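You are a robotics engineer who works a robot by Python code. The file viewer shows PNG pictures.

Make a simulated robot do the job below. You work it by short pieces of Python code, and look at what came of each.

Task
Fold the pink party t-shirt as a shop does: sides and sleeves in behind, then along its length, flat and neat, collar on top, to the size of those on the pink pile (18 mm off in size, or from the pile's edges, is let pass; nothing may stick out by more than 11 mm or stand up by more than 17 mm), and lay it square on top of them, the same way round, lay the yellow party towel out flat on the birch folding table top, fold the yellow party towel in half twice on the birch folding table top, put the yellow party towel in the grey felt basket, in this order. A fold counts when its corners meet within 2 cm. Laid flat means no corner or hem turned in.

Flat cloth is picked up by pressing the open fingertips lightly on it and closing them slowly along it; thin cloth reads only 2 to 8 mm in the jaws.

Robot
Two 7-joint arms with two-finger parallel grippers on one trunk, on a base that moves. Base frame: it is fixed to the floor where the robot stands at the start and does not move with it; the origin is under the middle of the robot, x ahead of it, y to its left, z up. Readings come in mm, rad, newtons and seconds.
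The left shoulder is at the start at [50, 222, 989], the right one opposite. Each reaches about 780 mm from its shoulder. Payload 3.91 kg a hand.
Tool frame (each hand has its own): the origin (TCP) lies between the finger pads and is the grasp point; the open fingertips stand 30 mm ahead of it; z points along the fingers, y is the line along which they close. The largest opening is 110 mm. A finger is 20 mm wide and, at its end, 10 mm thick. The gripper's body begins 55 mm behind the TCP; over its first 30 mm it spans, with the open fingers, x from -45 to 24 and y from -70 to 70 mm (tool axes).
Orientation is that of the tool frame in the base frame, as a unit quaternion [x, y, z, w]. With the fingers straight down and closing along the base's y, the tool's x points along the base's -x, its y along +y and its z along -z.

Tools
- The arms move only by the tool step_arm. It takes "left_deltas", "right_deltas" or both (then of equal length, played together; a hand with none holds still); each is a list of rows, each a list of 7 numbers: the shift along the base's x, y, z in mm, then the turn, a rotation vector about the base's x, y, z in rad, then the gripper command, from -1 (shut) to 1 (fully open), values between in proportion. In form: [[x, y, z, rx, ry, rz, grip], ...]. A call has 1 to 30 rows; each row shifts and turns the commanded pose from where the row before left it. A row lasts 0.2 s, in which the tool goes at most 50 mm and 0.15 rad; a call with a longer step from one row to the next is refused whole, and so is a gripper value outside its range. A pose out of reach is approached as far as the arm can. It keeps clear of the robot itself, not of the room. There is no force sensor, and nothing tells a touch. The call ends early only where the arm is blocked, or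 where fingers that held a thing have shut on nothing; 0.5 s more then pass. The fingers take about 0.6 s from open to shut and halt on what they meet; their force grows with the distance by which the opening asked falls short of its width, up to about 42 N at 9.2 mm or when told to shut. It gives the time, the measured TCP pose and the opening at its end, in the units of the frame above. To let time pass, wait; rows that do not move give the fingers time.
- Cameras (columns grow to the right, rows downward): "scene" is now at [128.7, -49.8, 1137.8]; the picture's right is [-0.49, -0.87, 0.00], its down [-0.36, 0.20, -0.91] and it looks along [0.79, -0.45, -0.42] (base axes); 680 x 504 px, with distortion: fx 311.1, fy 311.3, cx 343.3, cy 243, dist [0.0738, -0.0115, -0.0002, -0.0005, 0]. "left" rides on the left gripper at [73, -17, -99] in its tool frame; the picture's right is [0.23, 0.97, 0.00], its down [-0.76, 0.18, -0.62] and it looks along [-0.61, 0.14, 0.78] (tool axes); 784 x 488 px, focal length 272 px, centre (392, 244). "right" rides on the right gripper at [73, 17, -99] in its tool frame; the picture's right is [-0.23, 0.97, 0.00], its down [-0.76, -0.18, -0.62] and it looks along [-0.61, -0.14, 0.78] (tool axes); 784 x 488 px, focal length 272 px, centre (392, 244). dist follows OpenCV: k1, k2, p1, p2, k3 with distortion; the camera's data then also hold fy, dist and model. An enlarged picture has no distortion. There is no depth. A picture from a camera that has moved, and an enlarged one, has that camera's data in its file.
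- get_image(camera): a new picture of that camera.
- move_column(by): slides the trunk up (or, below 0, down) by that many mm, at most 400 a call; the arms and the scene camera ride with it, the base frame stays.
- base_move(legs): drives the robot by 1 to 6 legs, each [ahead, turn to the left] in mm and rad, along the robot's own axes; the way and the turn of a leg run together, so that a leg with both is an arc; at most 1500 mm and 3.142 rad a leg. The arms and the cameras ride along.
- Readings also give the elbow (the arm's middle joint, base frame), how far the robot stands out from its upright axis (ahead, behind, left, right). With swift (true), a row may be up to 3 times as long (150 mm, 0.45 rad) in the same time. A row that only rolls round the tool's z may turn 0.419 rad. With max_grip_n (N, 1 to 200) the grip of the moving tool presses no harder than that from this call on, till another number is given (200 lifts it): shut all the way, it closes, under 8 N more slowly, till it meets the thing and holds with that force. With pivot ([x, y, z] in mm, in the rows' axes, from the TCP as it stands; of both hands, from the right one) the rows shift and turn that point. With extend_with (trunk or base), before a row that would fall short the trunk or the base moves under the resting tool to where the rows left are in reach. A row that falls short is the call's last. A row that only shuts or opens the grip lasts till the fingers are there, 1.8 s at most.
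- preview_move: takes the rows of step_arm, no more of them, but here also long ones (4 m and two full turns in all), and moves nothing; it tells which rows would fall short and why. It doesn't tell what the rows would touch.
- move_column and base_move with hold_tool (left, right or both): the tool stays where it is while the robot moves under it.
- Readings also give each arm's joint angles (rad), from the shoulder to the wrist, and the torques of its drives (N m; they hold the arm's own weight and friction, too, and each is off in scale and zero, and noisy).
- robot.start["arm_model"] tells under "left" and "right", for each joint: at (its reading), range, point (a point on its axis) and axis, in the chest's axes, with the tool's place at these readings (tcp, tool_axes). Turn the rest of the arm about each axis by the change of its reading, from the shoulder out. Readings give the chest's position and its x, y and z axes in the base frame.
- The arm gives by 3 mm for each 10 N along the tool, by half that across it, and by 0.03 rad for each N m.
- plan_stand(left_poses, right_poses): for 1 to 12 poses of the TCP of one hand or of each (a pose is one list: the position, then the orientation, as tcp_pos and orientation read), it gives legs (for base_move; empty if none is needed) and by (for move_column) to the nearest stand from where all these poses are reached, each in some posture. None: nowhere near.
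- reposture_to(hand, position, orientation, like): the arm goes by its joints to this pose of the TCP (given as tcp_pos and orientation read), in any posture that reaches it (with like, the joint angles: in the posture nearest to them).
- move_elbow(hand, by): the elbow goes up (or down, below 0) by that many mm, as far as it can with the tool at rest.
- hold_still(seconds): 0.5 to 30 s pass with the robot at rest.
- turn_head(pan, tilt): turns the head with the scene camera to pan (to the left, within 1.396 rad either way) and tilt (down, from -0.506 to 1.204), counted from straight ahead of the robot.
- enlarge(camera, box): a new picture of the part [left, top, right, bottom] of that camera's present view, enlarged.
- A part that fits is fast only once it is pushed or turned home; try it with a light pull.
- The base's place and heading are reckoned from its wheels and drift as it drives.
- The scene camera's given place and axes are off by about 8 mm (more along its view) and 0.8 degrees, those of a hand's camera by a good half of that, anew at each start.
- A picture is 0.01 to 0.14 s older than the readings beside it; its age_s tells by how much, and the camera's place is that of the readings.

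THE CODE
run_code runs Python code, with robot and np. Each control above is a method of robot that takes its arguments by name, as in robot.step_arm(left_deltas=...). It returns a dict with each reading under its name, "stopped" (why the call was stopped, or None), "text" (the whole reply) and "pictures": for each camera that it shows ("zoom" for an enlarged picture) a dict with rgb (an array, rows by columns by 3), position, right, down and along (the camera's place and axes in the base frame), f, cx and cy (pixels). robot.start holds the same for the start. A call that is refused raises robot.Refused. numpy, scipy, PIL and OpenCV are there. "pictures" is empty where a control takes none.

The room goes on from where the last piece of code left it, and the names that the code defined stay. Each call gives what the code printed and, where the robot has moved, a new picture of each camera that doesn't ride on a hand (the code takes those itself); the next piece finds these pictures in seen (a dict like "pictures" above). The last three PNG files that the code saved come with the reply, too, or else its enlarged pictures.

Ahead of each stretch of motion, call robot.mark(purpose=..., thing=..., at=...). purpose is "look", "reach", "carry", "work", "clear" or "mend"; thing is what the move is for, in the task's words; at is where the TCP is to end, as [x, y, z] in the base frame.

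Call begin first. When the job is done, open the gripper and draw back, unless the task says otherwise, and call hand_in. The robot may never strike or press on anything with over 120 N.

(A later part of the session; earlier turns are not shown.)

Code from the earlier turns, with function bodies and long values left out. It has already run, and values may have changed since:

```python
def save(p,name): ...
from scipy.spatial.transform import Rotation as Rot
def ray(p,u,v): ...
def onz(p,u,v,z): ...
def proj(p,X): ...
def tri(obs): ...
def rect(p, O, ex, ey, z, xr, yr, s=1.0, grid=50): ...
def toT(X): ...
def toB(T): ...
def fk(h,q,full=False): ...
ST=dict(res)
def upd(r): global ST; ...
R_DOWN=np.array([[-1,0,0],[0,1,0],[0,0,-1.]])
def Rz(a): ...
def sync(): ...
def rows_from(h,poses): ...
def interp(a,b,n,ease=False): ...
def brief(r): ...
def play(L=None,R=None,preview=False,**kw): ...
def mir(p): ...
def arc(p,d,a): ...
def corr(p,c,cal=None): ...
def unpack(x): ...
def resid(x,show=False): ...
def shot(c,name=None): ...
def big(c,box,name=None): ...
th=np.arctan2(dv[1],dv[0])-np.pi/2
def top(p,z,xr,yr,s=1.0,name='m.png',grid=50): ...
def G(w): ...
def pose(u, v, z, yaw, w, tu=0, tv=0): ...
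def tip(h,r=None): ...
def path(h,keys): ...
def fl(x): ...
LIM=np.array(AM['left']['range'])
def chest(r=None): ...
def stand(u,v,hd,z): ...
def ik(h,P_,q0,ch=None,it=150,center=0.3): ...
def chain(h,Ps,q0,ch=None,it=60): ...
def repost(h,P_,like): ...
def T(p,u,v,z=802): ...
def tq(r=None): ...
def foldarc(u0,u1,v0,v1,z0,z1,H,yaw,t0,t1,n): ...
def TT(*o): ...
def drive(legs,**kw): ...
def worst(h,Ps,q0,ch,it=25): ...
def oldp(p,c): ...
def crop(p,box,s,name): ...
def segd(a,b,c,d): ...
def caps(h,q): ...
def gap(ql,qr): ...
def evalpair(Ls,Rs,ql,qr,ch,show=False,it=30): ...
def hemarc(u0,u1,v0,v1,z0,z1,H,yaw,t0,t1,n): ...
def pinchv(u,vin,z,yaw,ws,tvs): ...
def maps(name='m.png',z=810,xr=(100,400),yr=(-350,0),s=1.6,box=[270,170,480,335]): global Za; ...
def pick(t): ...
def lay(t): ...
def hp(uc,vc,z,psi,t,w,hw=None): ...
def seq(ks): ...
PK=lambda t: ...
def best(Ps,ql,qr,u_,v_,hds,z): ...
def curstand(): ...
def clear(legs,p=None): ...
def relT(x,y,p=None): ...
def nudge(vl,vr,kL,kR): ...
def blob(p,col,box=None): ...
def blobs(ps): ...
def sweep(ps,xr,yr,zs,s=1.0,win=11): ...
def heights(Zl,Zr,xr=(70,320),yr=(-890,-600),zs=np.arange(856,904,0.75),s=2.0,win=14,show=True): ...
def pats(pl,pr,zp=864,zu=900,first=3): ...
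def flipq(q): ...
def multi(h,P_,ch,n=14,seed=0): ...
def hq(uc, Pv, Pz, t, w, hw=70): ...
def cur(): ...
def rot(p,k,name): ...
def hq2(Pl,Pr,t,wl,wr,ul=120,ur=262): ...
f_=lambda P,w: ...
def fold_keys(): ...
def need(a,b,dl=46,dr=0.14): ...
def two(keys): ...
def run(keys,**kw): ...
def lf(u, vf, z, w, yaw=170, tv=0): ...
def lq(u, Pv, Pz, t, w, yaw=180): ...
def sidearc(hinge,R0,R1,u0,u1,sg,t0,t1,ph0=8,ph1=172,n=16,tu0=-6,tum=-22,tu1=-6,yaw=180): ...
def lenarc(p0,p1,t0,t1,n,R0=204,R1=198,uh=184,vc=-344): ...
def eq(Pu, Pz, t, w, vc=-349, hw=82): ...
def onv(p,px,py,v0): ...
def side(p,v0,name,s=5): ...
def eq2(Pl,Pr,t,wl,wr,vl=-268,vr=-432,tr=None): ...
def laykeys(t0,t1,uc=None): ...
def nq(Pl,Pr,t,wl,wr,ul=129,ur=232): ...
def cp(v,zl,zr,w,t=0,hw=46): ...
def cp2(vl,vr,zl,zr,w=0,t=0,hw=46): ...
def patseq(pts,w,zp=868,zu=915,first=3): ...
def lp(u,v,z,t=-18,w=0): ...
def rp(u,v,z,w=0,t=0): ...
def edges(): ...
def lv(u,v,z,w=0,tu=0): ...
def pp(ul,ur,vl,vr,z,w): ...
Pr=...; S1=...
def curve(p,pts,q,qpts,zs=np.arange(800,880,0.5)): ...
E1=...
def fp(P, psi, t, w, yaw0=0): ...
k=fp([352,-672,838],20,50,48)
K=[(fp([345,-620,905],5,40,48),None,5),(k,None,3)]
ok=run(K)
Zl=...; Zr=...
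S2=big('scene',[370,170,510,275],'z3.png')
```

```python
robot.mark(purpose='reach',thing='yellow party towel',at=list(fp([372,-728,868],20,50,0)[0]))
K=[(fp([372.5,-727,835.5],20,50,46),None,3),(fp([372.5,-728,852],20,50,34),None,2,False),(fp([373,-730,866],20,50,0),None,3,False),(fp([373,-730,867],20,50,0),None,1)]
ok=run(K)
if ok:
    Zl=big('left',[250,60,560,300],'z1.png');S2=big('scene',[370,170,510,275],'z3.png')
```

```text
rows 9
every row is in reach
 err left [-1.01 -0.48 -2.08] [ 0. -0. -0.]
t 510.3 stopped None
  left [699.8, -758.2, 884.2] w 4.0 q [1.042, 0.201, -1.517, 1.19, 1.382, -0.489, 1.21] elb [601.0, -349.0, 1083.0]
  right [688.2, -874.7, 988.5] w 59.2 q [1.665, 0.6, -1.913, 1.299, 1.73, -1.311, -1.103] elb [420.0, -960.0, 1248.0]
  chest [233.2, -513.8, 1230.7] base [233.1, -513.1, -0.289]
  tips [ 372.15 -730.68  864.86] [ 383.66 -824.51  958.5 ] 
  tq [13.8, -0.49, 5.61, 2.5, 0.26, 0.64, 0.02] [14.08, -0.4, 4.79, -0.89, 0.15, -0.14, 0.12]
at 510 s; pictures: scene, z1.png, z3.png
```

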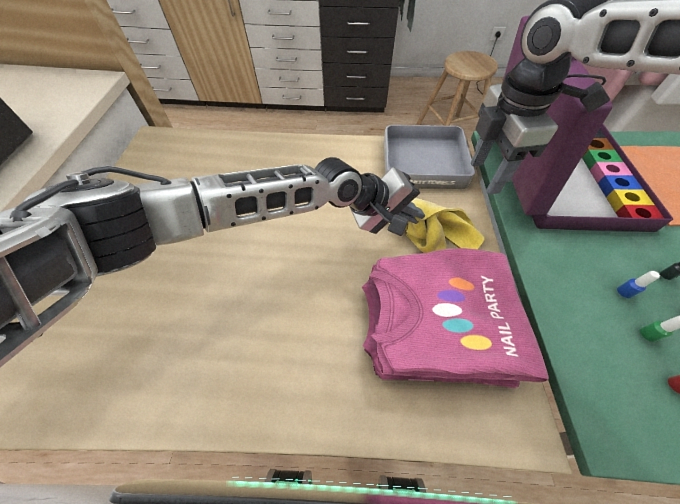

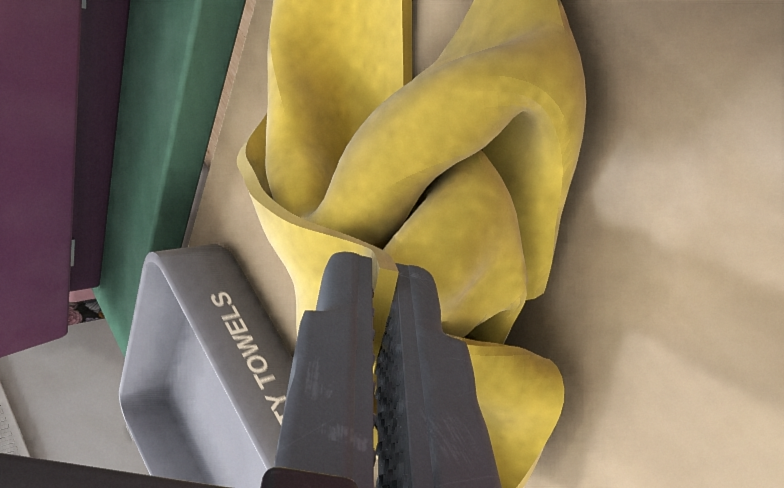

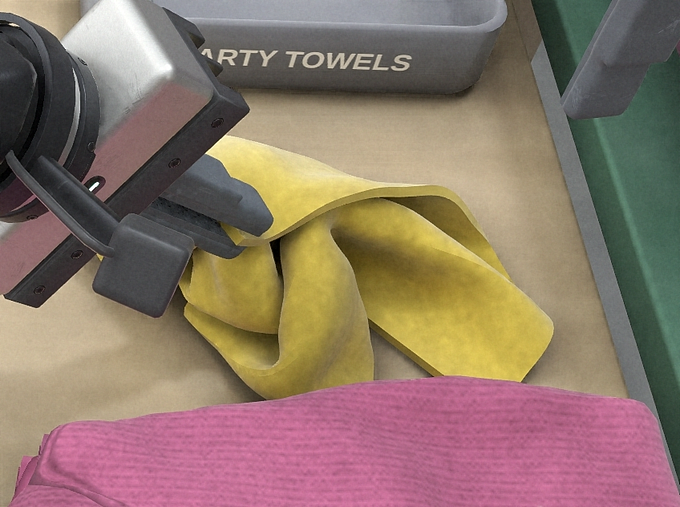

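```python
robot.mark(purpose='carry',thing='yellow party towel',at=list(pose(350,-340,1140,270,0,tu=50)[0]))
K=[(fp([405,-690,965],15,42,0),None,4),(pose(415,-560,1075,335,0,tu=25,tv=-25),pose(385,-810,975,95,60,tv=10),5),(pose(350,-340,1145,270,0,tu=50),pose(345,-590,975,90,60,tv=50),8)]
L,R=two(K);print(len(L));pv=play(L,R,preview=True)
```

```text
22
every row is in reach
at 510 s; pictures: scene
```

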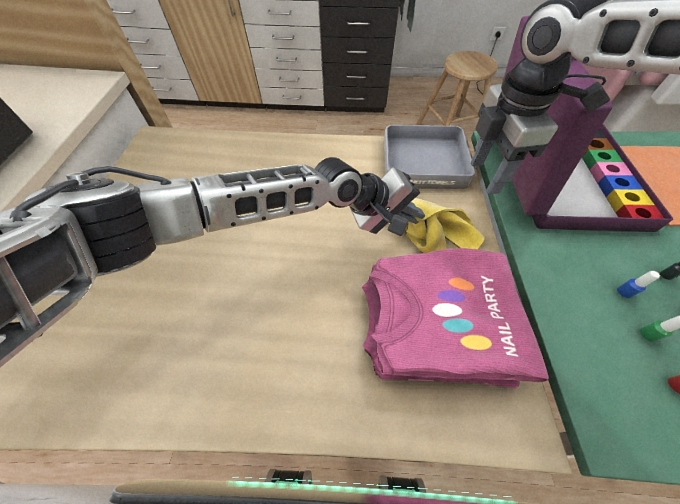

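```python
ok=run(K)
if ok:
    Pl=shot('left','l.png');Pr=shot('right','r.png')
```

```text
rows 22
every row is in reach
 err left [-1.06 -0.62 -2.28] [ 0. -0.  0.]
 err right [-1.15 -0.45 -1.08] [ 0.   -0.01  0.  ]
t 515.8 stopped None
  left [759.4, -392.8, 1162.0] w 3.5 q [1.873, 1.239, -1.691, 2.272, 0.965, -1.23, -0.396] elb [528.0, -82.0, 1262.0]
  right [705.2, -660.8, 993.2] w 59.2 q [1.34, 0.557, -1.602, 1.438, 2.143, -0.803, -1.066] elb [424.0, -948.0, 1169.0]
  chest [233.2, -513.8, 1230.3] base [233.1, -513.1, -0.289]
  tips [ 349.14 -340.76 1142.72] [ 344.03 -590.71  973.95] 
  tq [8.12, -1.55, 6.33, -1.28, -0.65, 0.34, -0.12] [12.85, 0.5, 5.92, 1.08, 0.64, 0.15, 0.06]
at 516 s; pictures: scene, l.png, r.png
```

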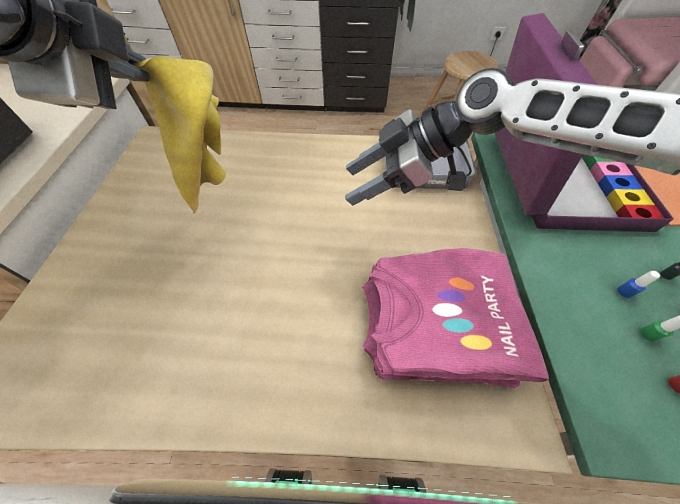

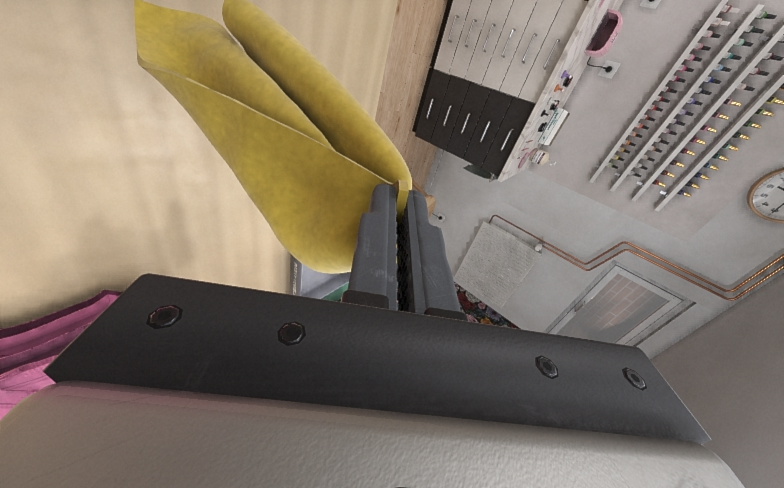

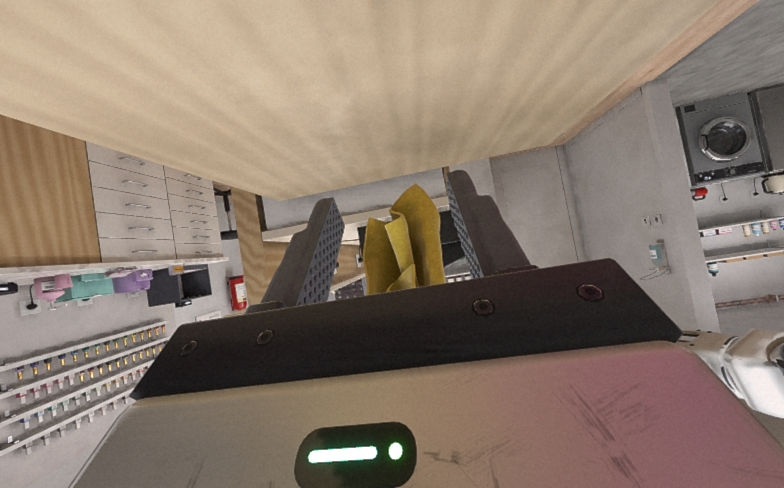

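```python
Zs=big('scene',[110,45,260,225],'z1.png');Zr=big('right',[340,170,470,300],'z2.png');Zl=big('left',[110,0,450,290],'z3.png')
```

```text
at 520 s; pictures: z1.png, z2.png, z3.png
```

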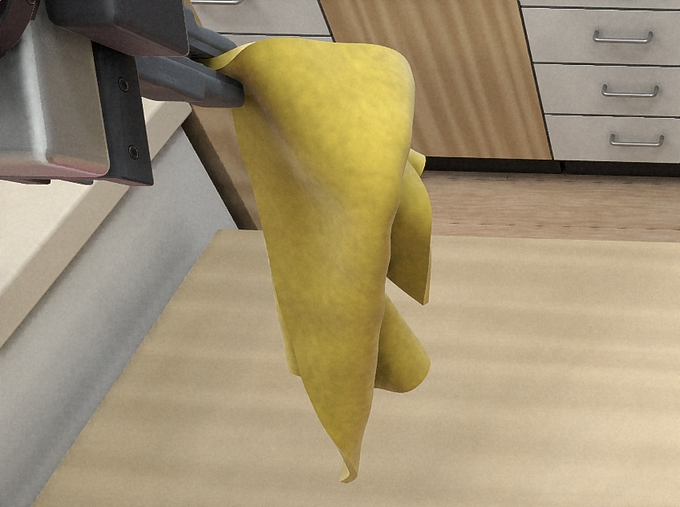

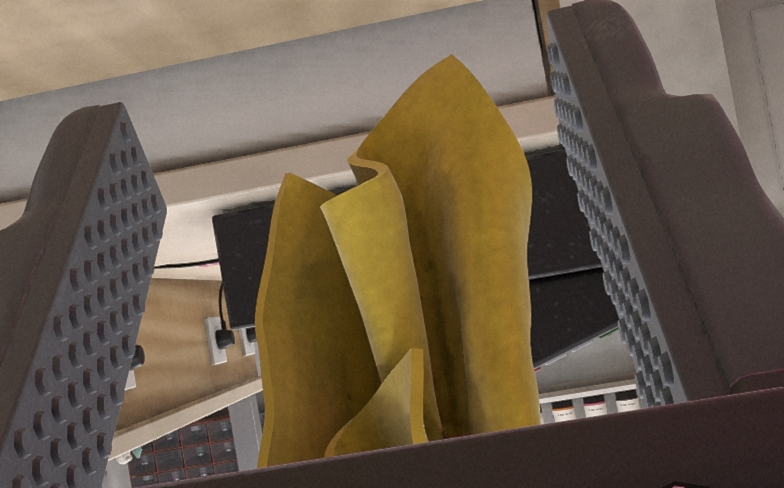

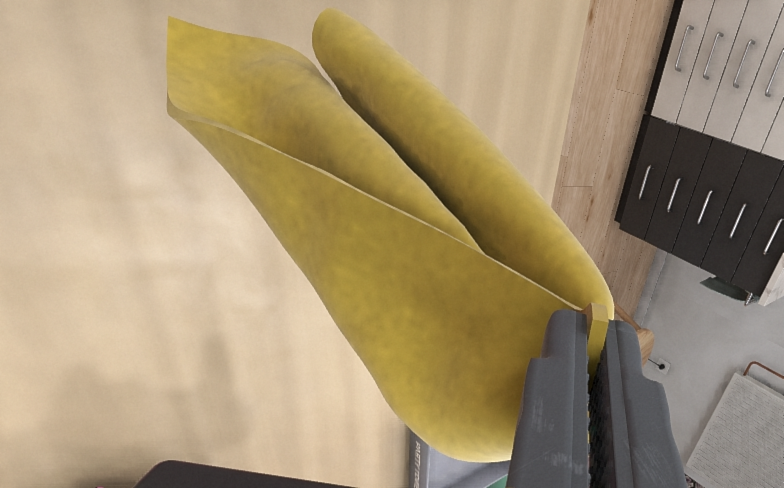

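```python
print('B',TT((Zr,451,55),(Zl,168,17)),TT((Zr,451,55),(Zs,348,482)))
print('C',TT((Zr,417,349),(Zs,425,303)))
for a in [(322,207),(289,173),(350,160)]:
    for b in [(430,362),(295,375),(405,392),(424,158)]:
        print(a,b,TT((Zr,*a),(Zs,*b)))
print(TT((Zr,289,173),(Zl,330,10)))
E=curve(Zs,[(250,43),(320,41),(385,46),(412,75),(411,120),(410,148),(424,158),(430,200),(430,260),(425,303)],Zr,[(417,349),(420,400),(425,445)],zs=np.arange(950,1180,1.));
print(toT(np.array(Zs['position'])),toT(np.array(Zr['position'])),toT(np.array(Zl['position'])))
```

```text
B (array([ 328.4, -301.9,  901.8]), [1.6, 1.6]) (array([ 326.2, -309.1,  902.3]), [0.9, 0.9])
C (array([ 355.5, -387.8, 1018. ]), [0.2, 0.2])
(322, 207) (430, 362) (array([ 380. , -365.2,  958.7]), [4.1, 4.1])
(322, 207) (295, 375) (array([ 389.8, -272.1,  944.5]), [10.1, 10.1])
(322, 207) (405, 392) (array([ 375.7, -348.1,  950.4]), [13.5, 13.5])
(322, 207) (424, 158) (array([ 407.6, -379.3, 1008.9]), [53.0, 53.0])
(289, 173) (430, 362) (array([ 392.8, -357.3,  944.3]), [2.2, 2.2])
(289, 173) (295, 375) (array([ 406.4, -257.9,  925.6]), [7.9, 7.9])
(289, 173) (405, 392) (array([ 389.1, -339. ,  934.8]), [11.9, 11.9])
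(289, 173) (424, 158) (array([ 419.3, -374.7,  997.7]), [56.7, 56.7])
(350, 160) (430, 362) (array([ 373.6, -365. ,  951. ]), [5.9, 5.9])
(350, 160) (295, 375) (array([ 382.2, -270.9,  934.4]), [2.5, 2.5])
(350, 160) (405, 392) (array([ 369.7, -346.6,  941.6]), [3.0, 3.0])
(350, 160) (424, 158) (array([ 397.2, -386.2, 1004.5]), [62.3, 62.3])
(array([ 398.2, -285.4,  930.8]), [9.9, 9.9])
(250, 43) [ 415.7 -321.2 1124. ] 199.2
(320, 41) [ 416.6 -355.5 1125. ] 235.2
(385, 46) [ 416.8 -386.4 1123. ] 266.0
(412, 75) [ 409.4 -398.2 1113. ] 244.6
(411, 120) [ 397.3 -395.6 1097. ] 183.1
(410, 148) [ 389.2 -393.9 1087. ] 144.1
(424, 158) [ 385.5 -400.9 1084. ] 136.7
(430, 200) [ 374.3 -401.7 1068. ] 79.0
(430, 260) [ 356.7 -398.9 1045. ] 1.1
(425, 303) [ 355.8 -387.8 1018. ] 1.1
[ -33.98 -592.5  1336.22] [ 326.93 -736.05 1001.66] [ 243.55 -271.18 1207.97]
at 520 s; pictures: none, as the robot has not moved
```

```python
curve(Zs,[(410,294),(390,281)],Zr,[(417,349),(385,382),(365,410),(335,435),(325,456)],zs=np.arange(990,1080,0.5));
def atv(p,px,py,v):
    a=T(p,px,py,0);c=toT(np.array(p['position']));d=(a-c);return c+d*(v-c[1])/d[1]
for px in [(417,349),(422,420),(440,420),(535,400)]: print(px,np.round(atv(Zr,*px,-390)))
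def hz(u,v,z,w,el=8,az=0):
    # right hand pointing +v (turned az toward +u), el deg below level, camera underneath
    R=Rz(th-np.radians(az))@Rot.from_euler('x',90-el,degrees=True).as_matrix()@Rz(np.radians(90))@R_DOWN
    return (toB([u,v,z])-30*R[:,2],R,G(w))
robot.mark(purpose='reach',thing='yellow party towel',at=list(hz(357,-372,1032,26)[0]))
K=[(None,hz(352,-440,1040,28,8,8),6)]
ok=run(K)
if ok:
    Zr=big('right',[300,110,500,300],'z2.png');Zs=big('scene',[130,45,300,225],'z1.png')
```

```text
(410, 294) [ 359.3 -379.7 1021. ] 1.0
(390, 281) [ 365.5 -368.3 1024.5] 1.0
(417, 349) [ 355. -390. 1018.]
(422, 420) [ 358. -390. 1042.]
(440, 420) [ 352. -390. 1043.]
(535, 400) [ 319. -390. 1041.]
rows 6
every row is in reach
 err right [-1.1  -0.36 -0.98] [-0. -0. -0.]
t 521.6 stopped None
  left [759.4, -392.9, 1162.2] w 3.5 q [1.869, 1.241, -1.693, 2.272, 0.962, -1.229, -0.394] elb [528.0, -82.0, 1263.0]
  right [745.6, -522.9, 1043.2] w 28.2 q [1.023, 0.272, -1.29, 1.342, 2.321, -0.469, -1.323] elb [443.0, -871.0, 1084.0]
  chest [233.2, -513.9, 1231.7] base [233.1, -513.1, -0.289]
  tips [ 349.17 -340.85 1142.92] [ 351.03 -440.63 1039.02] 
  tq [8.12, -1.05, 5.97, -1.24, -0.73, 0.38, -0.1] [12.5, -1.04, 5.51, 3.03, 0.54, 0.13, 0.07]
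at 522 s; pictures: scene, z2.png, z1.png
```

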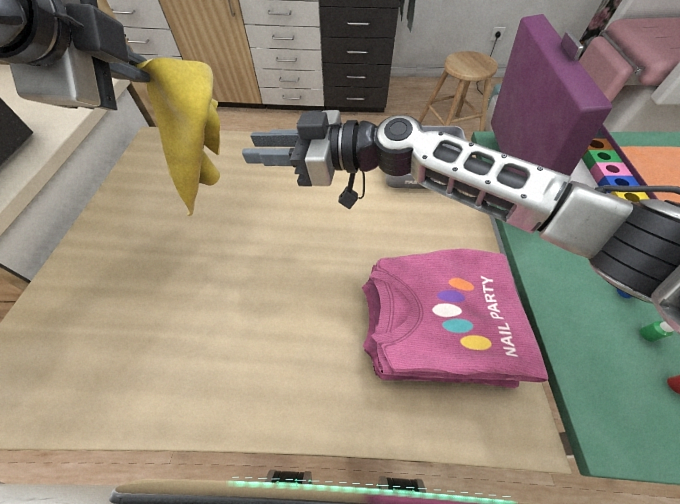

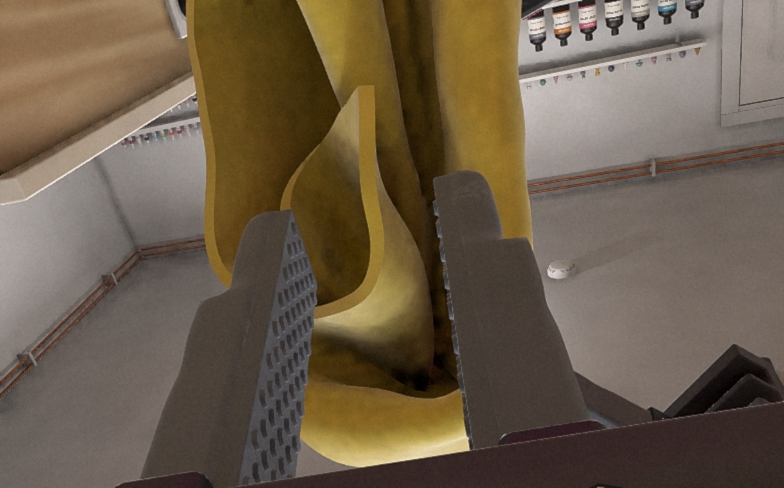

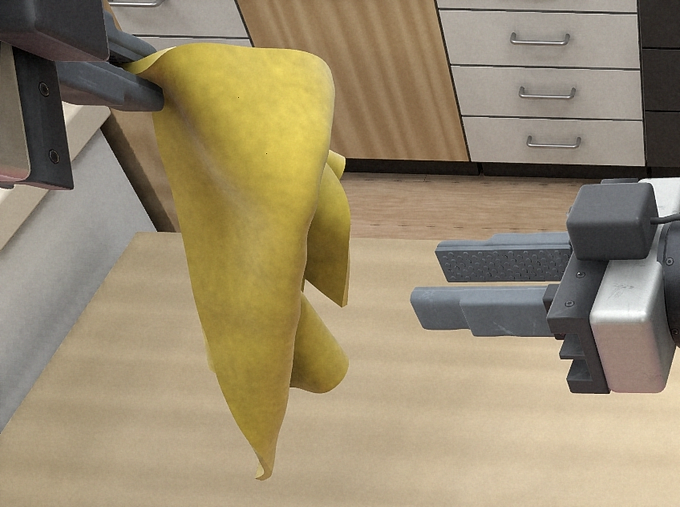

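```python
C=TT((Zr,366,87),(Zs,344,306));print(C)
curve(Zr,[(366,130),(370,190),(375,260),(345,305)],Zs,[(344,306),(349,260),(349,200),(340,178),(330,160)],zs=np.arange(990,1100,0.5));
curve(Zr,[(340,120),(315,150),(290,185)],Zs,[(344,306),(322,292),(305,279)],zs=np.arange(990,1100,0.5));
c=C[0]
robot.mark(purpose='reach',thing='yellow party towel',at=list(hz(c[0]+8,c[1]+16,c[2]+14,0)[0]))
K=[(None,hz(c[0]-1,c[1]-18,c[2]+15,22,2,16),2),(None,hz(c[0]+8.5,c[1]+17,c[2]+15,22,0,18),3),(None,hz(c[0]+8.5,c[1]+17,c[2]+15,0,0,18),3),(None,hz(c[0]+8.5,c[1]+17,c[2]+15,0,0,18),1)]
ok=run(K)
if ok:
    Zr=big('right',[300,110,500,300],'z2.png');Zs=big('scene',[130,45,300,225],'z1.png')
```

```text
(array([ 356.3, -388.4, 1018.3]), [0.6, 0.6])
(366, 130) [ 358.3 -392.9 1028.5] 1.5
(370, 190) [ 359.7 -398.1 1043. ] 0.6
(375, 260) [ 361.5 -403.5 1061. ] 0.4
(345, 305) [ 373.6 -402.8 1074. ] 0.4
(340, 120) [ 371.3 -368.2 1030. ] 10.8
(315, 150) [ 379.5 -373.7 1036. ] 31.8
(290, 185) [ 387.6 -381.  1043. ] 55.6
rows 9
every row is in reach
 err right [-0.69 -0.11  0.  ] [ 0.  0. -0.]
t 525.4 stopped None
  left [759.4, -392.8, 1162.0] w 3.5 q [1.869, 1.241, -1.693, 2.272, 0.962, -1.229, -0.394] elb [528.0, -82.0, 1263.0]
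  right [771.6, -457.6, 1033.3] w 2.8 q [0.846, 0.024, -1.155, 1.197, 2.241, -0.276, -1.47] elb [441.0, -795.0, 1040.0]
  chest [233.3, -513.8, 1231.6] base [233.1, -513.1, -0.289]
  tips [ 349.14 -340.76 1142.72] [ 364.2  -371.7  1033.27] 
  tq [8.64, -1.41, 6.43, -1.02, -0.64, 0.31, -0.15] [11.47, -4.54, 3.93, 3.88, 0.3, 0.0, 0.07]
at 526 s; pictures: scene, z2.png, z1.png
```

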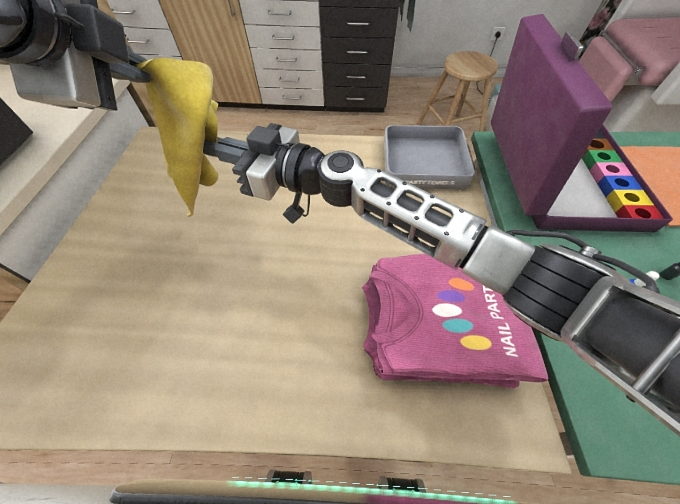

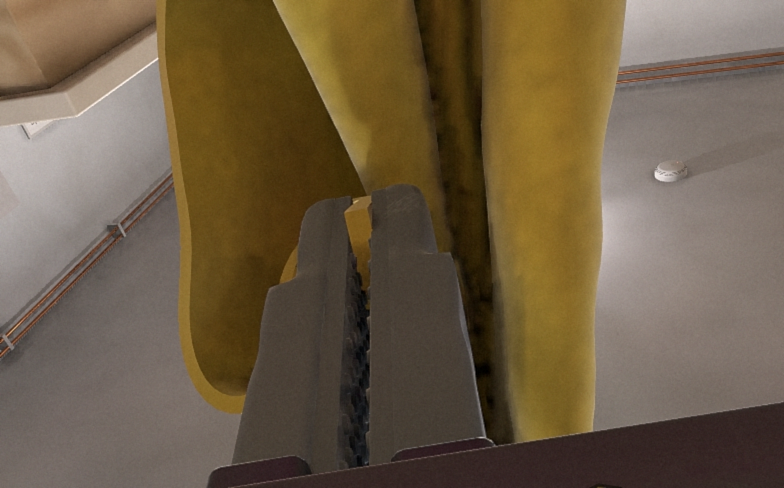

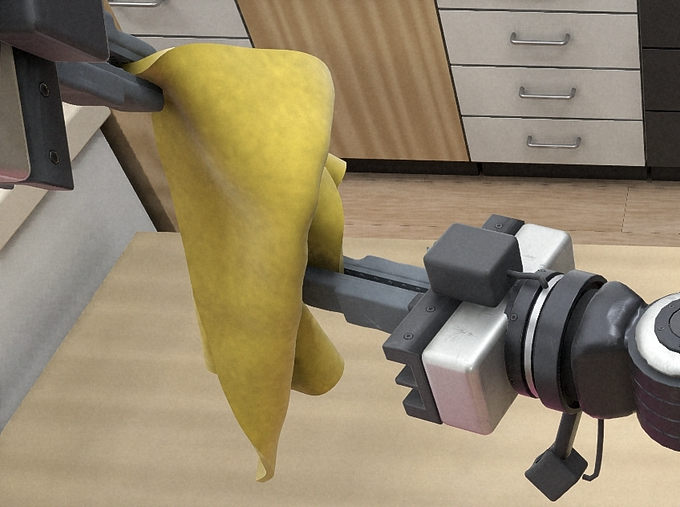

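```python
robot.mark(purpose='work',thing='yellow party towel',at=list(pose(330,-500,1100,0,0,tv=60)[0]))
K=[(pose(335,-300,1105,270,0,tu=42),pose(335,-497,1102,0,0,tv=62),10)]
ok=run(K)
if ok:
    Pl=shot('left','l.png');Pr=shot('right','r.png');Zs=big('scene',[100,60,330,270],'z1.png')
```

```text
rows 12
every row is in reach
 err left [-0.77  0.11 -2.79] [-0. -0.  0.]
 err right [-0.03  0.16 -0.98] [ 0. -0.  0.]
t 528.7 stopped None
  left [758.5, -350.3, 1124.5] w 2.5 q [1.897, 1.358, -1.787, 2.232, 1.084, -1.166, -0.562] elb [501.1, -62.0, 1252.0]
  right [720.1, -571.2, 1115.1] w 2.8 q [1.62, 0.419, -1.724, 1.485, 2.517, -0.618, 0.513] elb [458.0, -919.0, 1240.0]
  chest [233.5, -513.6, 1229.6] base [233.1, -513.1, -0.289]
  tips [ 334.3  -300.09 1102.26] [ 334.92 -496.83 1101.06] 
  tq [8.03, -2.04, 6.35, -1.12, -0.29, 0.34, -0.07] [13.71, -0.12, 6.45, -0.55, 0.69, 0.33, 0.15]
at 529 s; pictures: scene, l.png, r.png, z1.png
```

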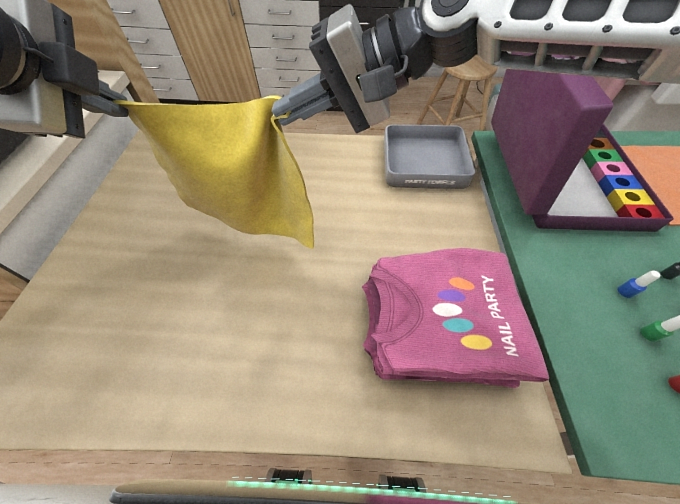

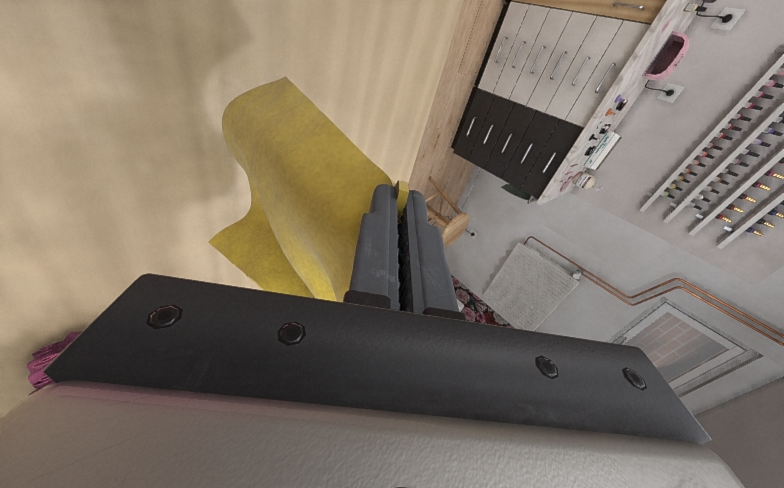

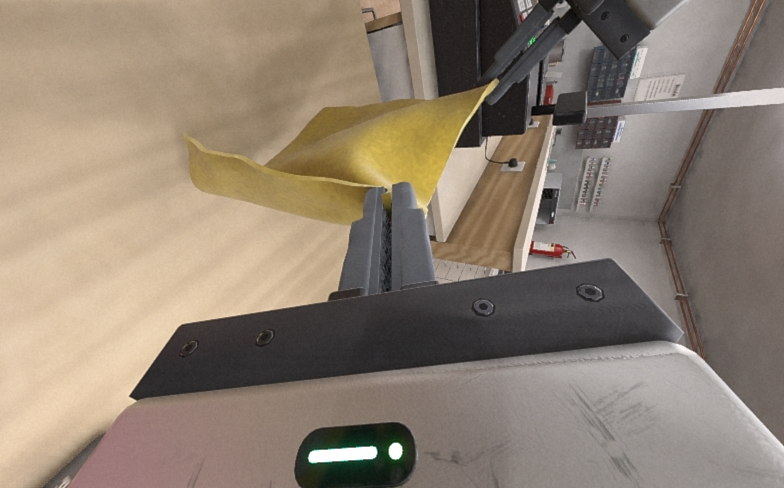

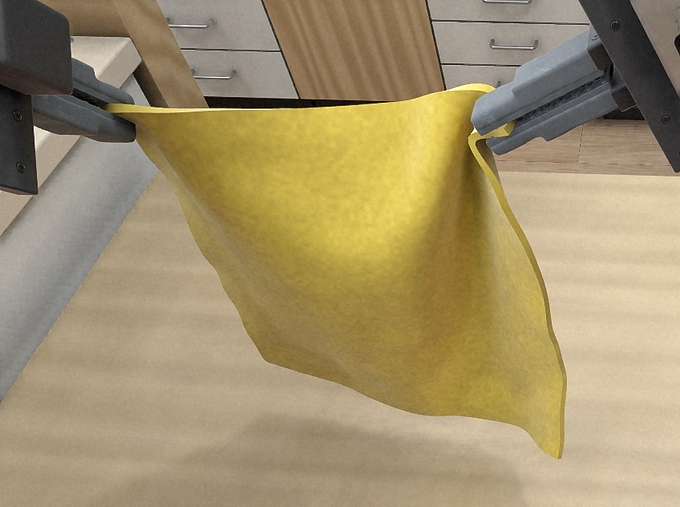

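```python
robot.mark(purpose='work',thing='yellow party towel',at=list(pose(335,-508,1100,90,0,tu=42)[0]))
K=[(pose(335,-296,1100,270,0,tu=42),pose(335,-506,1099,90,0,tu=42),10)]
ok=run(K)
if ok:
    Pl=shot('left','l.png');Pr=shot('right','r.png');Zs=big('scene',[100,60,330,270],'z1.png')
```

```text
rows 17
every row is in reach
 err left [-0.21 -0.85 -3.19] [-0. -0.  0.]
 err right [-0.34 -0.27 -0.99] [-0. -0.  0.]
t 533.1 stopped None
  left [760.1, -347.4, 1119.1] w 2.5 q [1.88, 1.368, -1.796, 2.229, 1.065, -1.145, -0.567] elb [499.0, -60.0, 1251.0]
  right [705.0, -549.5, 1120.3] w 2.8 q [2.255, -0.195, -2.103, 1.639, 1.47, -1.042, 0.286] elb [460.0, -734.0, 1406.0]
  chest [233.4, -513.8, 1231.1] base [233.1, -513.1, -0.289]
  tips [ 335.08 -296.88 1096.86] [ 334.79 -506.4  1098.04] 
  tq [7.39, -1.19, 6.18, -0.8, -0.36, 0.36, -0.04] [10.21, 4.58, 2.93, -3.55, -0.38, -0.35, -0.01]
at 534 s; pictures: scene, l.png, r.png, z1.png
```

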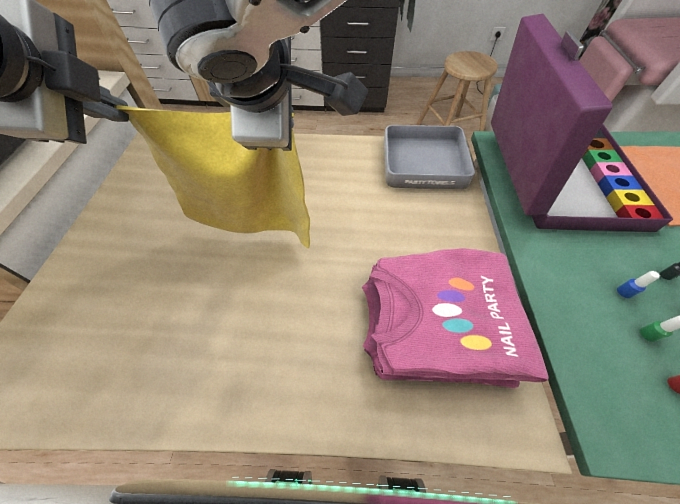

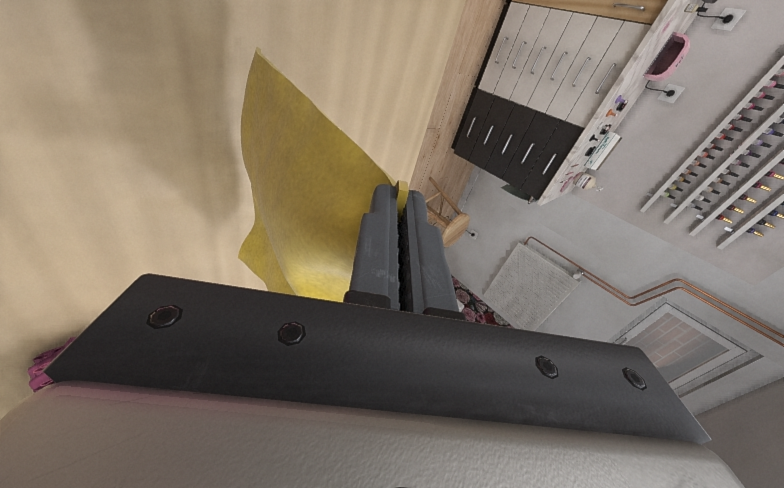

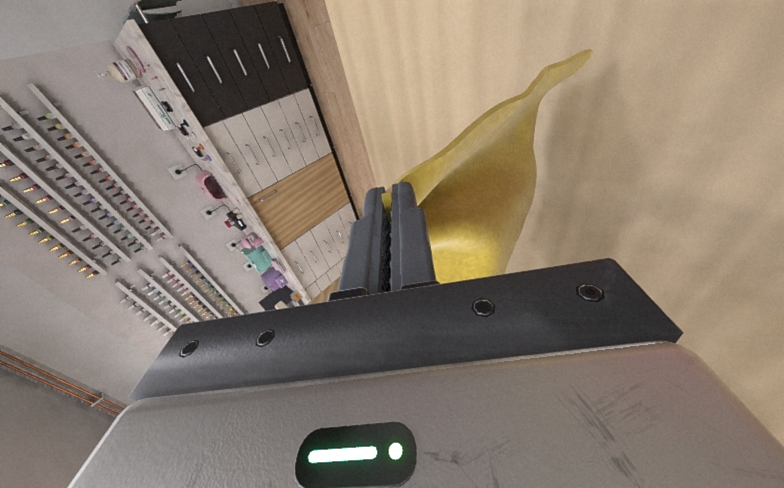

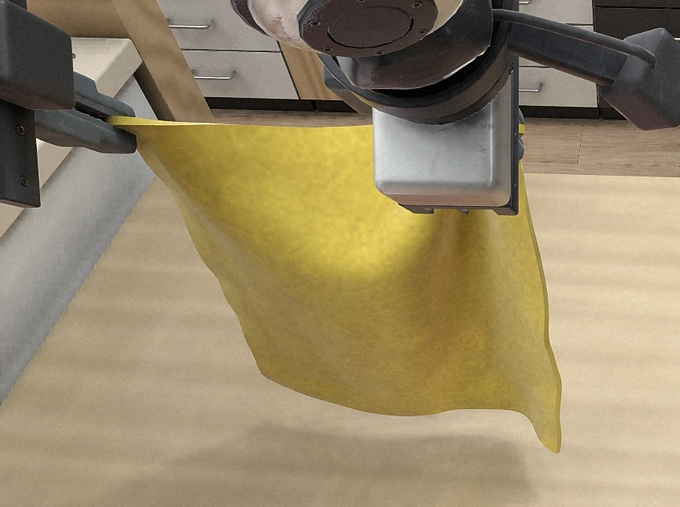

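```python
print('B',TT((Zs,262,372),(Pl,258,47)));print('D',TT((Zs,558,453),(Pr,592,52),(Pl,238,257)))
def test(K):
    L,R=two(K);useL=any(k[0] is not None for k in K);useR=any(k[1] is not None for k in K)
    if len(L)>30: print('too long',len(L));L=L[:30];R=R[:30]
    return play(L if useL else None,R if useR else None,preview=True)
for ue,t in [(100,42),(100,30),(100,22),(130,42),(160,42)]:
    print(ue,t,end=' ');test([(pose(350,-325,1040,270,0,tu=42),pose(350,-545,1040,90,0,tu=42),2),(pose(ue,-325,815,270,0,tu=t),pose(ue,-545,815,90,0,tu=t),8)])
```

```text
B (array([ 363.5, -270.3,  860.9]), [0.9, 0.9])
D (array([ 308.9, -520.9,  852.3]), [10.3, 2.4, 11.9])
100 42 right hand would fall short: row 9, 10 (row 9: the arm would meet the robot's body; short by 5.0 mm and 0.0 rad; the last pose is in reach with the trunk moved by -150.0 mm; with extend_with the robot looks for a place from which the rows are in reach)
100 30 every row is in reach
100 22 every row is in reach
130 42 right hand would fall short: row 10 (row 10: the arm would meet the robot's body; short by 6.0 mm and 0.0 rad; the last pose is in reach with the trunk moved by -150.0 mm; with extend_with the robot looks for a place from which the rows are in reach)
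160 42 every row is in reach
at 535 s; pictures: scene
```

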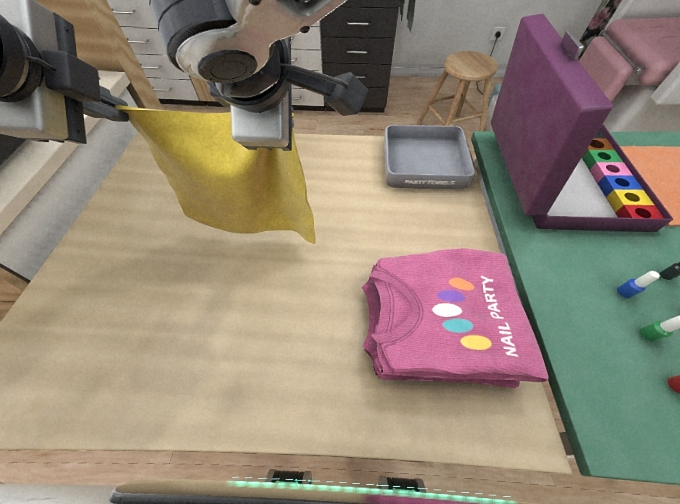

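```python
ql0=np.array(ST['left_joint angles']);qr0=np.array(ST['right_joint angles'])
def seq(K):
    return two(K)
def layK(tf=40):
    P=[(420,1072,42),(385,1040,42),(330,1002,42),(250,938,42),(170,866,41),(100,813,tf)]
    return [(pose(u,-322,z,270,0,tu=t),pose(u,-540,z-1.5,90,0,tu=t),3 if i else 4) for i,(u,z,t) in enumerate(P)]
K=layK()+[(pose(70,-322,850,270,40,tu=25),pose(70,-540,850,90,40,tu=25),2),(pose(320,-318,860,270,40,tu=0),pose(320,-546,860,90,40,tu=0),6),(pose(325,-318,802,270,40,tu=-10),pose(325,-546,802,90,40,tu=-10),3),(pose(205,-318,920,270,0,tu=5),pose(205,-546,920,90,0,tu=5),4),(pose(100,-318,818,270,0,tu=40),pose(100,-546,818,90,0,tu=40),4)]
L,R=two(K);su,sv,sh=curstand();print(su,sv,sh)
for z in (1230,1170,1130,1090,1050): print(z,evalpair(L,R,ql0,qr0,stand(su,sv,sh,z)))
```

```text
-150.29625648137167 -594.7649755971806 -0.02411340171229731
1230 err 32 margin 0.00 L4@20 gap 122
1170 err 150 margin 0.00 L4@13 gap 122
1130 err 252 margin 0.00 L4@12 gap 106
1090 err 327 margin 0.00 L4@12 gap 94
1050 err 339 margin 0.00 L4@12 gap 89
at 535 s; pictures: none, as the robot has not moved
```

```python
print(evalpair(L,R,ql0,qr0,stand(su,sv,sh,1230),True));print(np.round(LIM,2).tolist())
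```

```text
0 [ 1.5   1.26 -1.39  2.13  1.03 -1.21 -0.62] 0.0 [  10.  -96. 1225.] | [ 1.84  0.   -1.76  1.62  1.09 -1.42  0.12] 0.0 [ 188. -798. 1305.] gap 122
1 [ 1.47  1.19 -1.39  2.06  1.   -1.2  -0.62] 0.0 [  29. -104. 1221.] | [ 1.78  0.03 -1.74  1.57  1.04 -1.41  0.06] 0.0 [ 192. -806. 1289.] gap 124
2 [ 1.46  1.12 -1.39  1.97  0.98 -1.19 -0.63] 0.0 [  47. -113. 1217.] | [ 1.73  0.05 -1.71  1.51  0.99 -1.39 -0.01] 0.0 [ 195. -813. 1273.] gap 126
3 [ 1.44  1.05 -1.39  1.89  0.97 -1.17 -0.65] 0.0 [  64. -124. 1212.] | [ 1.67  0.07 -1.68  1.45  0.95 -1.37 -0.09] 0.0 [ 197. -818. 1258.] gap 128
4 [ 1.4   1.08 -1.38  1.94  0.93 -1.17 -0.62] 0.0 [  56. -120. 1207.] | [ 1.66  0.08 -1.69  1.5   0.93 -1.39 -0.04] 0.0 [ 197. -820. 1253.] gap 128
5 [ 1.36  1.11 -1.38  1.99  0.9  -1.16 -0.59] 0.0 [  48. -115. 1203.] | [ 1.64  0.08 -1.71  1.55  0.9  -1.4   0.  ] 0.0 [ 197. -822. 1248.] gap 128
6 [ 1.32  1.13 -1.37  2.03  0.86 -1.16 -0.56] 0.0 [  40. -111. 1198.] | [ 1.62  0.09 -1.72  1.59  0.88 -1.42  0.05] 0.0 [ 198. -823. 1243.] gap 128
7 [ 1.26  1.17 -1.36  2.1   0.81 -1.15 -0.52] 0.0 [  28. -106. 1194.] | [ 1.6   0.09 -1.74  1.66  0.85 -1.44  0.11] 0.0 [ 198. -824. 1237.] gap 128
8 [ 1.2   1.21 -1.35  2.17  0.76 -1.14 -0.48] 0.0 [  16. -101. 1190.] | [ 1.59  0.09 -1.76  1.72  0.82 -1.47  0.17] 0.0 [ 198. -824. 1231.] gap 128
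9 [ 1.14  1.25 -1.34  2.23  0.7  -1.13 -0.43] 0.0 [   4.  -96. 1187.] | [ 1.57  0.08 -1.78  1.77  0.79 -1.5   0.23] 0.0 [ 198. -822. 1224.] gap 128
10 [ 1.04  1.3  -1.34  2.3   0.59 -1.11 -0.36] 0.0 [ -13.  -91. 1184.] | [ 1.53  0.07 -1.83  1.84  0.75 -1.54  0.32] 0.0 [ 197. -817. 1213.] gap 128
11 [ 0.93  1.34 -1.35  2.37  0.47 -1.09 -0.28] 0.0 [ -28.  -87. 1182.] | [ 1.49  0.04 -1.87  1.89  0.7  -1.58  0.41] 0.0 [ 196. -810. 1200.] gap 128
12 [ 0.81  1.38 -1.36  2.42  0.32 -1.07 -0.2 ] 0.0 [ -42.  -84. 1180.] | [ 1.44  0.01 -1.92  1.93  0.66 -1.62  0.49] 0.0 [ 194. -801. 1185.] gap 128
13 [ 0.67  1.39 -1.37  2.44  0.16 -1.06 -0.12] 0.0 [ -52.  -83. 1176.] | [ 1.38 -0.03 -1.98  1.95  0.6  -1.66  0.56] 0.0 [ 190. -791. 1166.] gap 128
14 [ 0.53  1.4  -1.38  2.45 -0.   -1.05 -0.03] 0.0 [ -61.  -83. 1171.] | [ 1.27 -0.05 -2.01  1.95  0.52 -1.71  0.59] 0.0 [ 181. -785. 1135.] gap 128
15 [ 0.39  1.39 -1.39  2.44 -0.17 -1.04  0.05] 0.0 [ -69.  -83. 1164.] | [ 1.14 -0.05 -2.02  1.94  0.41 -1.77  0.58] 0.0 [ 166. -783. 1099.] gap 128
16 [ 0.27  1.38 -1.38  2.42 -0.29 -1.05  0.11] 0.0 [ -76.  -84. 1158.] | [ 1.01 -0.05 -2.02  1.93  0.3  -1.83  0.55] 0.0 [ 146. -785. 1065.] gap 128
17 [ 0.16  1.36 -1.38  2.4  -0.42 -1.05  0.17] 0.0 [ -84.  -85. 1151.] | [ 0.82 -0.01 -1.97  1.91  0.12 -1.87  0.44] 0.0 [ 113. -796. 1022.] gap 128
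18 [ 0.05  1.34 -1.37  2.36 -0.53 -1.06  0.23] 0.0 [ -92.  -88. 1142.] | [ 0.49  0.07 -1.79  1.88 -0.22 -1.85  0.16] 0.0 [  37. -818.  965.] gap 128
19 [ 0.07  1.42 -1.32  2.48 -0.29 -1.06  0.11] 0.0 [ -91.  -81. 1166.] | [ 0.14  0.06 -1.44  1.97 -0.43 -1.83 -0.25] 0.0 [ -56. -816.  935.] gap 128
20 [ 0.11  1.49 -1.27  2.51 -0.03 -1.08 -0.01] 26.2 [ -90.  -77. 1189.] | [-0.29 -0.13 -1.11  2.05 -0.7  -1.72 -0.73] 0.0 [-177. -762.  947.] gap 139
21 [ 0.26  1.42 -1.15  2.49  0.35 -1.1  -0.22] 0.0 [ -77.  -81. 1173.] | [-0.21 -0.22 -0.96  1.99 -0.59 -1.76 -0.86] 0.0 [-148. -737.  947.] gap 130
22 [ 0.4   1.33 -1.08  2.37  0.64 -1.17 -0.42] 0.0 [ -57.  -88. 1151.] | [ 0.02 -0.21 -0.89  1.9  -0.36 -1.87 -0.82] 0.0 [ -83. -739.  943.] gap 131
23 [ 0.55  1.21 -1.06  2.21  0.84 -1.27 -0.57] 0.0 [ -29. -100. 1132.] | [ 0.32 -0.12 -0.92  1.77  0.   -1.92 -0.64] 0.0 [   2. -765.  955.] gap 133
24 [ 0.71  1.1  -1.11  2.01  0.99 -1.34 -0.69] 0.0 [   6. -116. 1121.] | [ 0.76  0.04 -1.19  1.59  0.59 -1.77 -0.33] 0.0 [ 110. -811. 1018.] gap 135
25 [ 0.89  0.99 -1.21  1.79  1.12 -1.39 -0.8 ] 0.0 [  44. -135. 1123.] | [ 1.07  0.06 -1.43  1.37  0.99 -1.54 -0.29] 0.0 [ 163. -816. 1089.] gap 136
26 [ 1.06  0.86 -1.32  1.53  1.25 -1.41 -0.91] 0.0 [  84. -160. 1132.] | [ 1.2  -0.01 -1.52  1.09  1.21 -1.45 -0.46] 0.0 [ 177. -793. 1123.] gap 138
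27 [ 1.1   0.81 -1.41  1.42  1.31 -1.39 -0.96] 0.0 [  97. -171. 1132.] | [ 1.19 -0.06 -1.56  0.95  1.29 -1.41 -0.54] 0.0 [ 175. -779. 1121.] gap 138
28 [ 1.11  0.75 -1.47  1.3   1.36 -1.38 -1.01] 0.0 [ 108. -185. 1128.] | [ 1.16 -0.13 -1.55  0.77  1.33 -1.4  -0.66] 0.0 [ 168. -759. 1114.] gap 138
29 [ 1.1   0.67 -1.48  1.16  1.4  -1.38 -1.08] 0.0 [ 118. -202. 1120.] | [ 1.13 -0.24 -1.53  0.51  1.36 -1.4  -0.81] 0.0 [ 157. -727. 1110.] gap 138
30 [ 1.11  0.84 -1.49  1.48  1.35 -1.37 -0.92] 0.0 [  91. -163. 1137.] | [ 1.17 -0.03 -1.59  1.02  1.33 -1.42 -0.49] 0.0 [ 173. -787. 1115.] gap 138
31 [ 1.13  0.99 -1.49  1.75  1.31 -1.36 -0.79] 0.0 [  63. -135. 1154.] | [ 1.25  0.06 -1.65  1.33  1.32 -1.42 -0.27] 0.0 [ 182. -814. 1133.] gap 138
32 [ 1.14  1.12 -1.47  1.98  1.27 -1.37 -0.69] 0.0 [  35. -114. 1170.] | [ 1.33  0.1  -1.7   1.56  1.31 -1.42 -0.07] 0.0 [ 189. -828. 1158.] gap 138
33 [ 1.16  1.24 -1.46  2.19  1.23 -1.37 -0.6 ] 0.0 [   6.  -97. 1186.] | [ 1.44  0.11 -1.74  1.76  1.32 -1.42  0.11] 0.0 [ 195. -831. 1187.] gap 138
34 [ 1.02  1.33 -1.46  2.32  0.99 -1.25 -0.49] 0.0 [ -22.  -88. 1184.] | [ 1.41  0.08 -1.83  1.87  1.13 -1.43  0.3 ] 0.0 [ 193. -823. 1177.] gap 138
35 [ 0.83  1.39 -1.47  2.41  0.67 -1.13 -0.35] 0.0 [ -46.  -83. 1183.] | [ 1.33  0.04 -1.89  1.95  0.91 -1.5   0.46] 0.0 [ 188. -810. 1153.] gap 138
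36 [ 0.61  1.43 -1.48  2.46  0.28 -1.05 -0.16] 0.0 [ -63.  -81. 1179.] | [ 1.23 -0.01 -1.98  1.98  0.7  -1.61  0.58] 0.0 [ 177. -795. 1122.] gap 138
37 [ 0.37  1.42 -1.48  2.44 -0.14 -1.03  0.06] 0.0 [ -75.  -82. 1169.] | [ 1.07 -0.05 -2.05  1.97  0.47 -1.75  0.63] 0.0 [ 156. -783. 1081.] gap 138
38 [ 0.15  1.37 -1.48  2.37 -0.53 -1.06  0.26] 0.0 [ -86.  -85. 1151.] | [ 0.79 -0.02 -2.03  1.92  0.1  -1.89  0.49] 0.0 [ 105. -793. 1015.] gap 138
err 32 margin 0.00 L4@20 gap 122
[[-1.15, 2.97], [-0.4, 2.57], [-2.57, 2.57], [0.03, 2.51], [-2.86, 2.86], [-2.01, 2.01], [-3.0, 3.0]]
at 535 s; pictures: none, as the robot has not moved
```

```python
P=[(420,1072,42,4),(385,1040,42,2),(330,1002,42,2),(250,938,41,3),(170,868,38,3),(106,817,35,3)]
K=[(pose(u,-326,z,270,0,tu=t),pose(u,-541,z-1.5,90,0,tu=t),n) for (u,z,t,n) in P]
robot.mark(purpose='carry',thing='yellow party towel',at=list(K[-1][1][0]))
ok=run(K)
if ok:
    Pl=shot('left','l.png');Pr=shot('right','r.png')
```

```text
rows 17
right hand would fall short: row 17 (row 17: the arm would meet the robot's body; short by 11.0 mm and 0.0 rad; the last pose is in reach with the trunk moved by -100.0 mm; with extend_with the robot looks for a place from which the rows are in reach)
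at 535 s; pictures: scene
```

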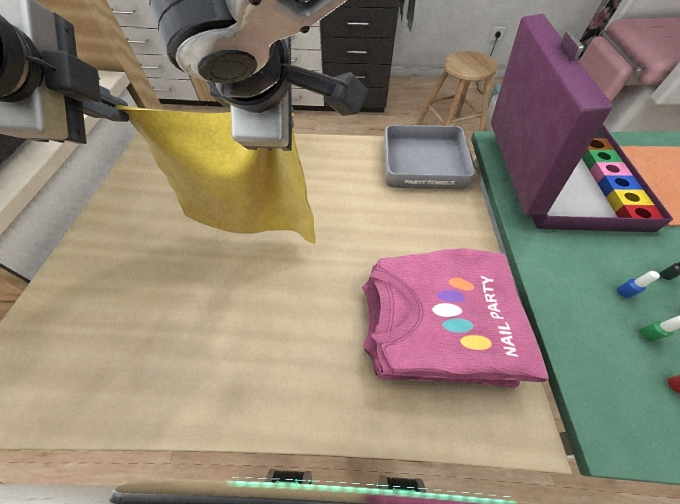

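```python
P=[(425,1072,42,4),(390,1040,42,2),(338,1002,41,2),(260,938,38,3),(182,868,34,3),(118,816,30,3)]
K=[(pose(u,-326,z,270,0,tu=t),pose(u,-541,z-1.5,90,0,tu=t),n) for (u,z,t,n) in P]
robot.mark(purpose='carry',thing='yellow party towel',at=list(K[-1][1][0]))
ok=run(K)
if ok:
    Pl=shot('left','l.png');Pr=shot('right','r.png')
```

```text
rows 17
every row is in reach
 err left [-0.22 -0.68 -2.58] [-0. -0.  0.]
 err right [-0.64  0.42 -0.88] [ 0. -0.  0.]
t 538.6 stopped None
  left [547.7, -320.7, 839.4] w 2.5 q [1.023, 1.304, -2.222, 2.382, -0.152, -1.063, 0.262] elb [495.0, -64.0, 1172.0]
  right [491.0, -527.1, 839.6] w 2.8 q [1.185, -0.164, -2.176, 1.888, 0.609, -1.574, 0.747] elb [491.0, -754.0, 1111.0]
  chest [233.2, -513.8, 1231.2] base [233.1, -513.1, -0.289]
  tips [ 118.01 -326.75  813.45] [ 117.31 -540.73  813.64] 
  tq [4.25, 4.12, 2.49, 3.31, -0.11, -0.03, -0.09] [8.18, -2.23, 4.47, 2.38, -0.04, -0.29, 0.07]
at 539 s; pictures: scene, l.png, r.png
```

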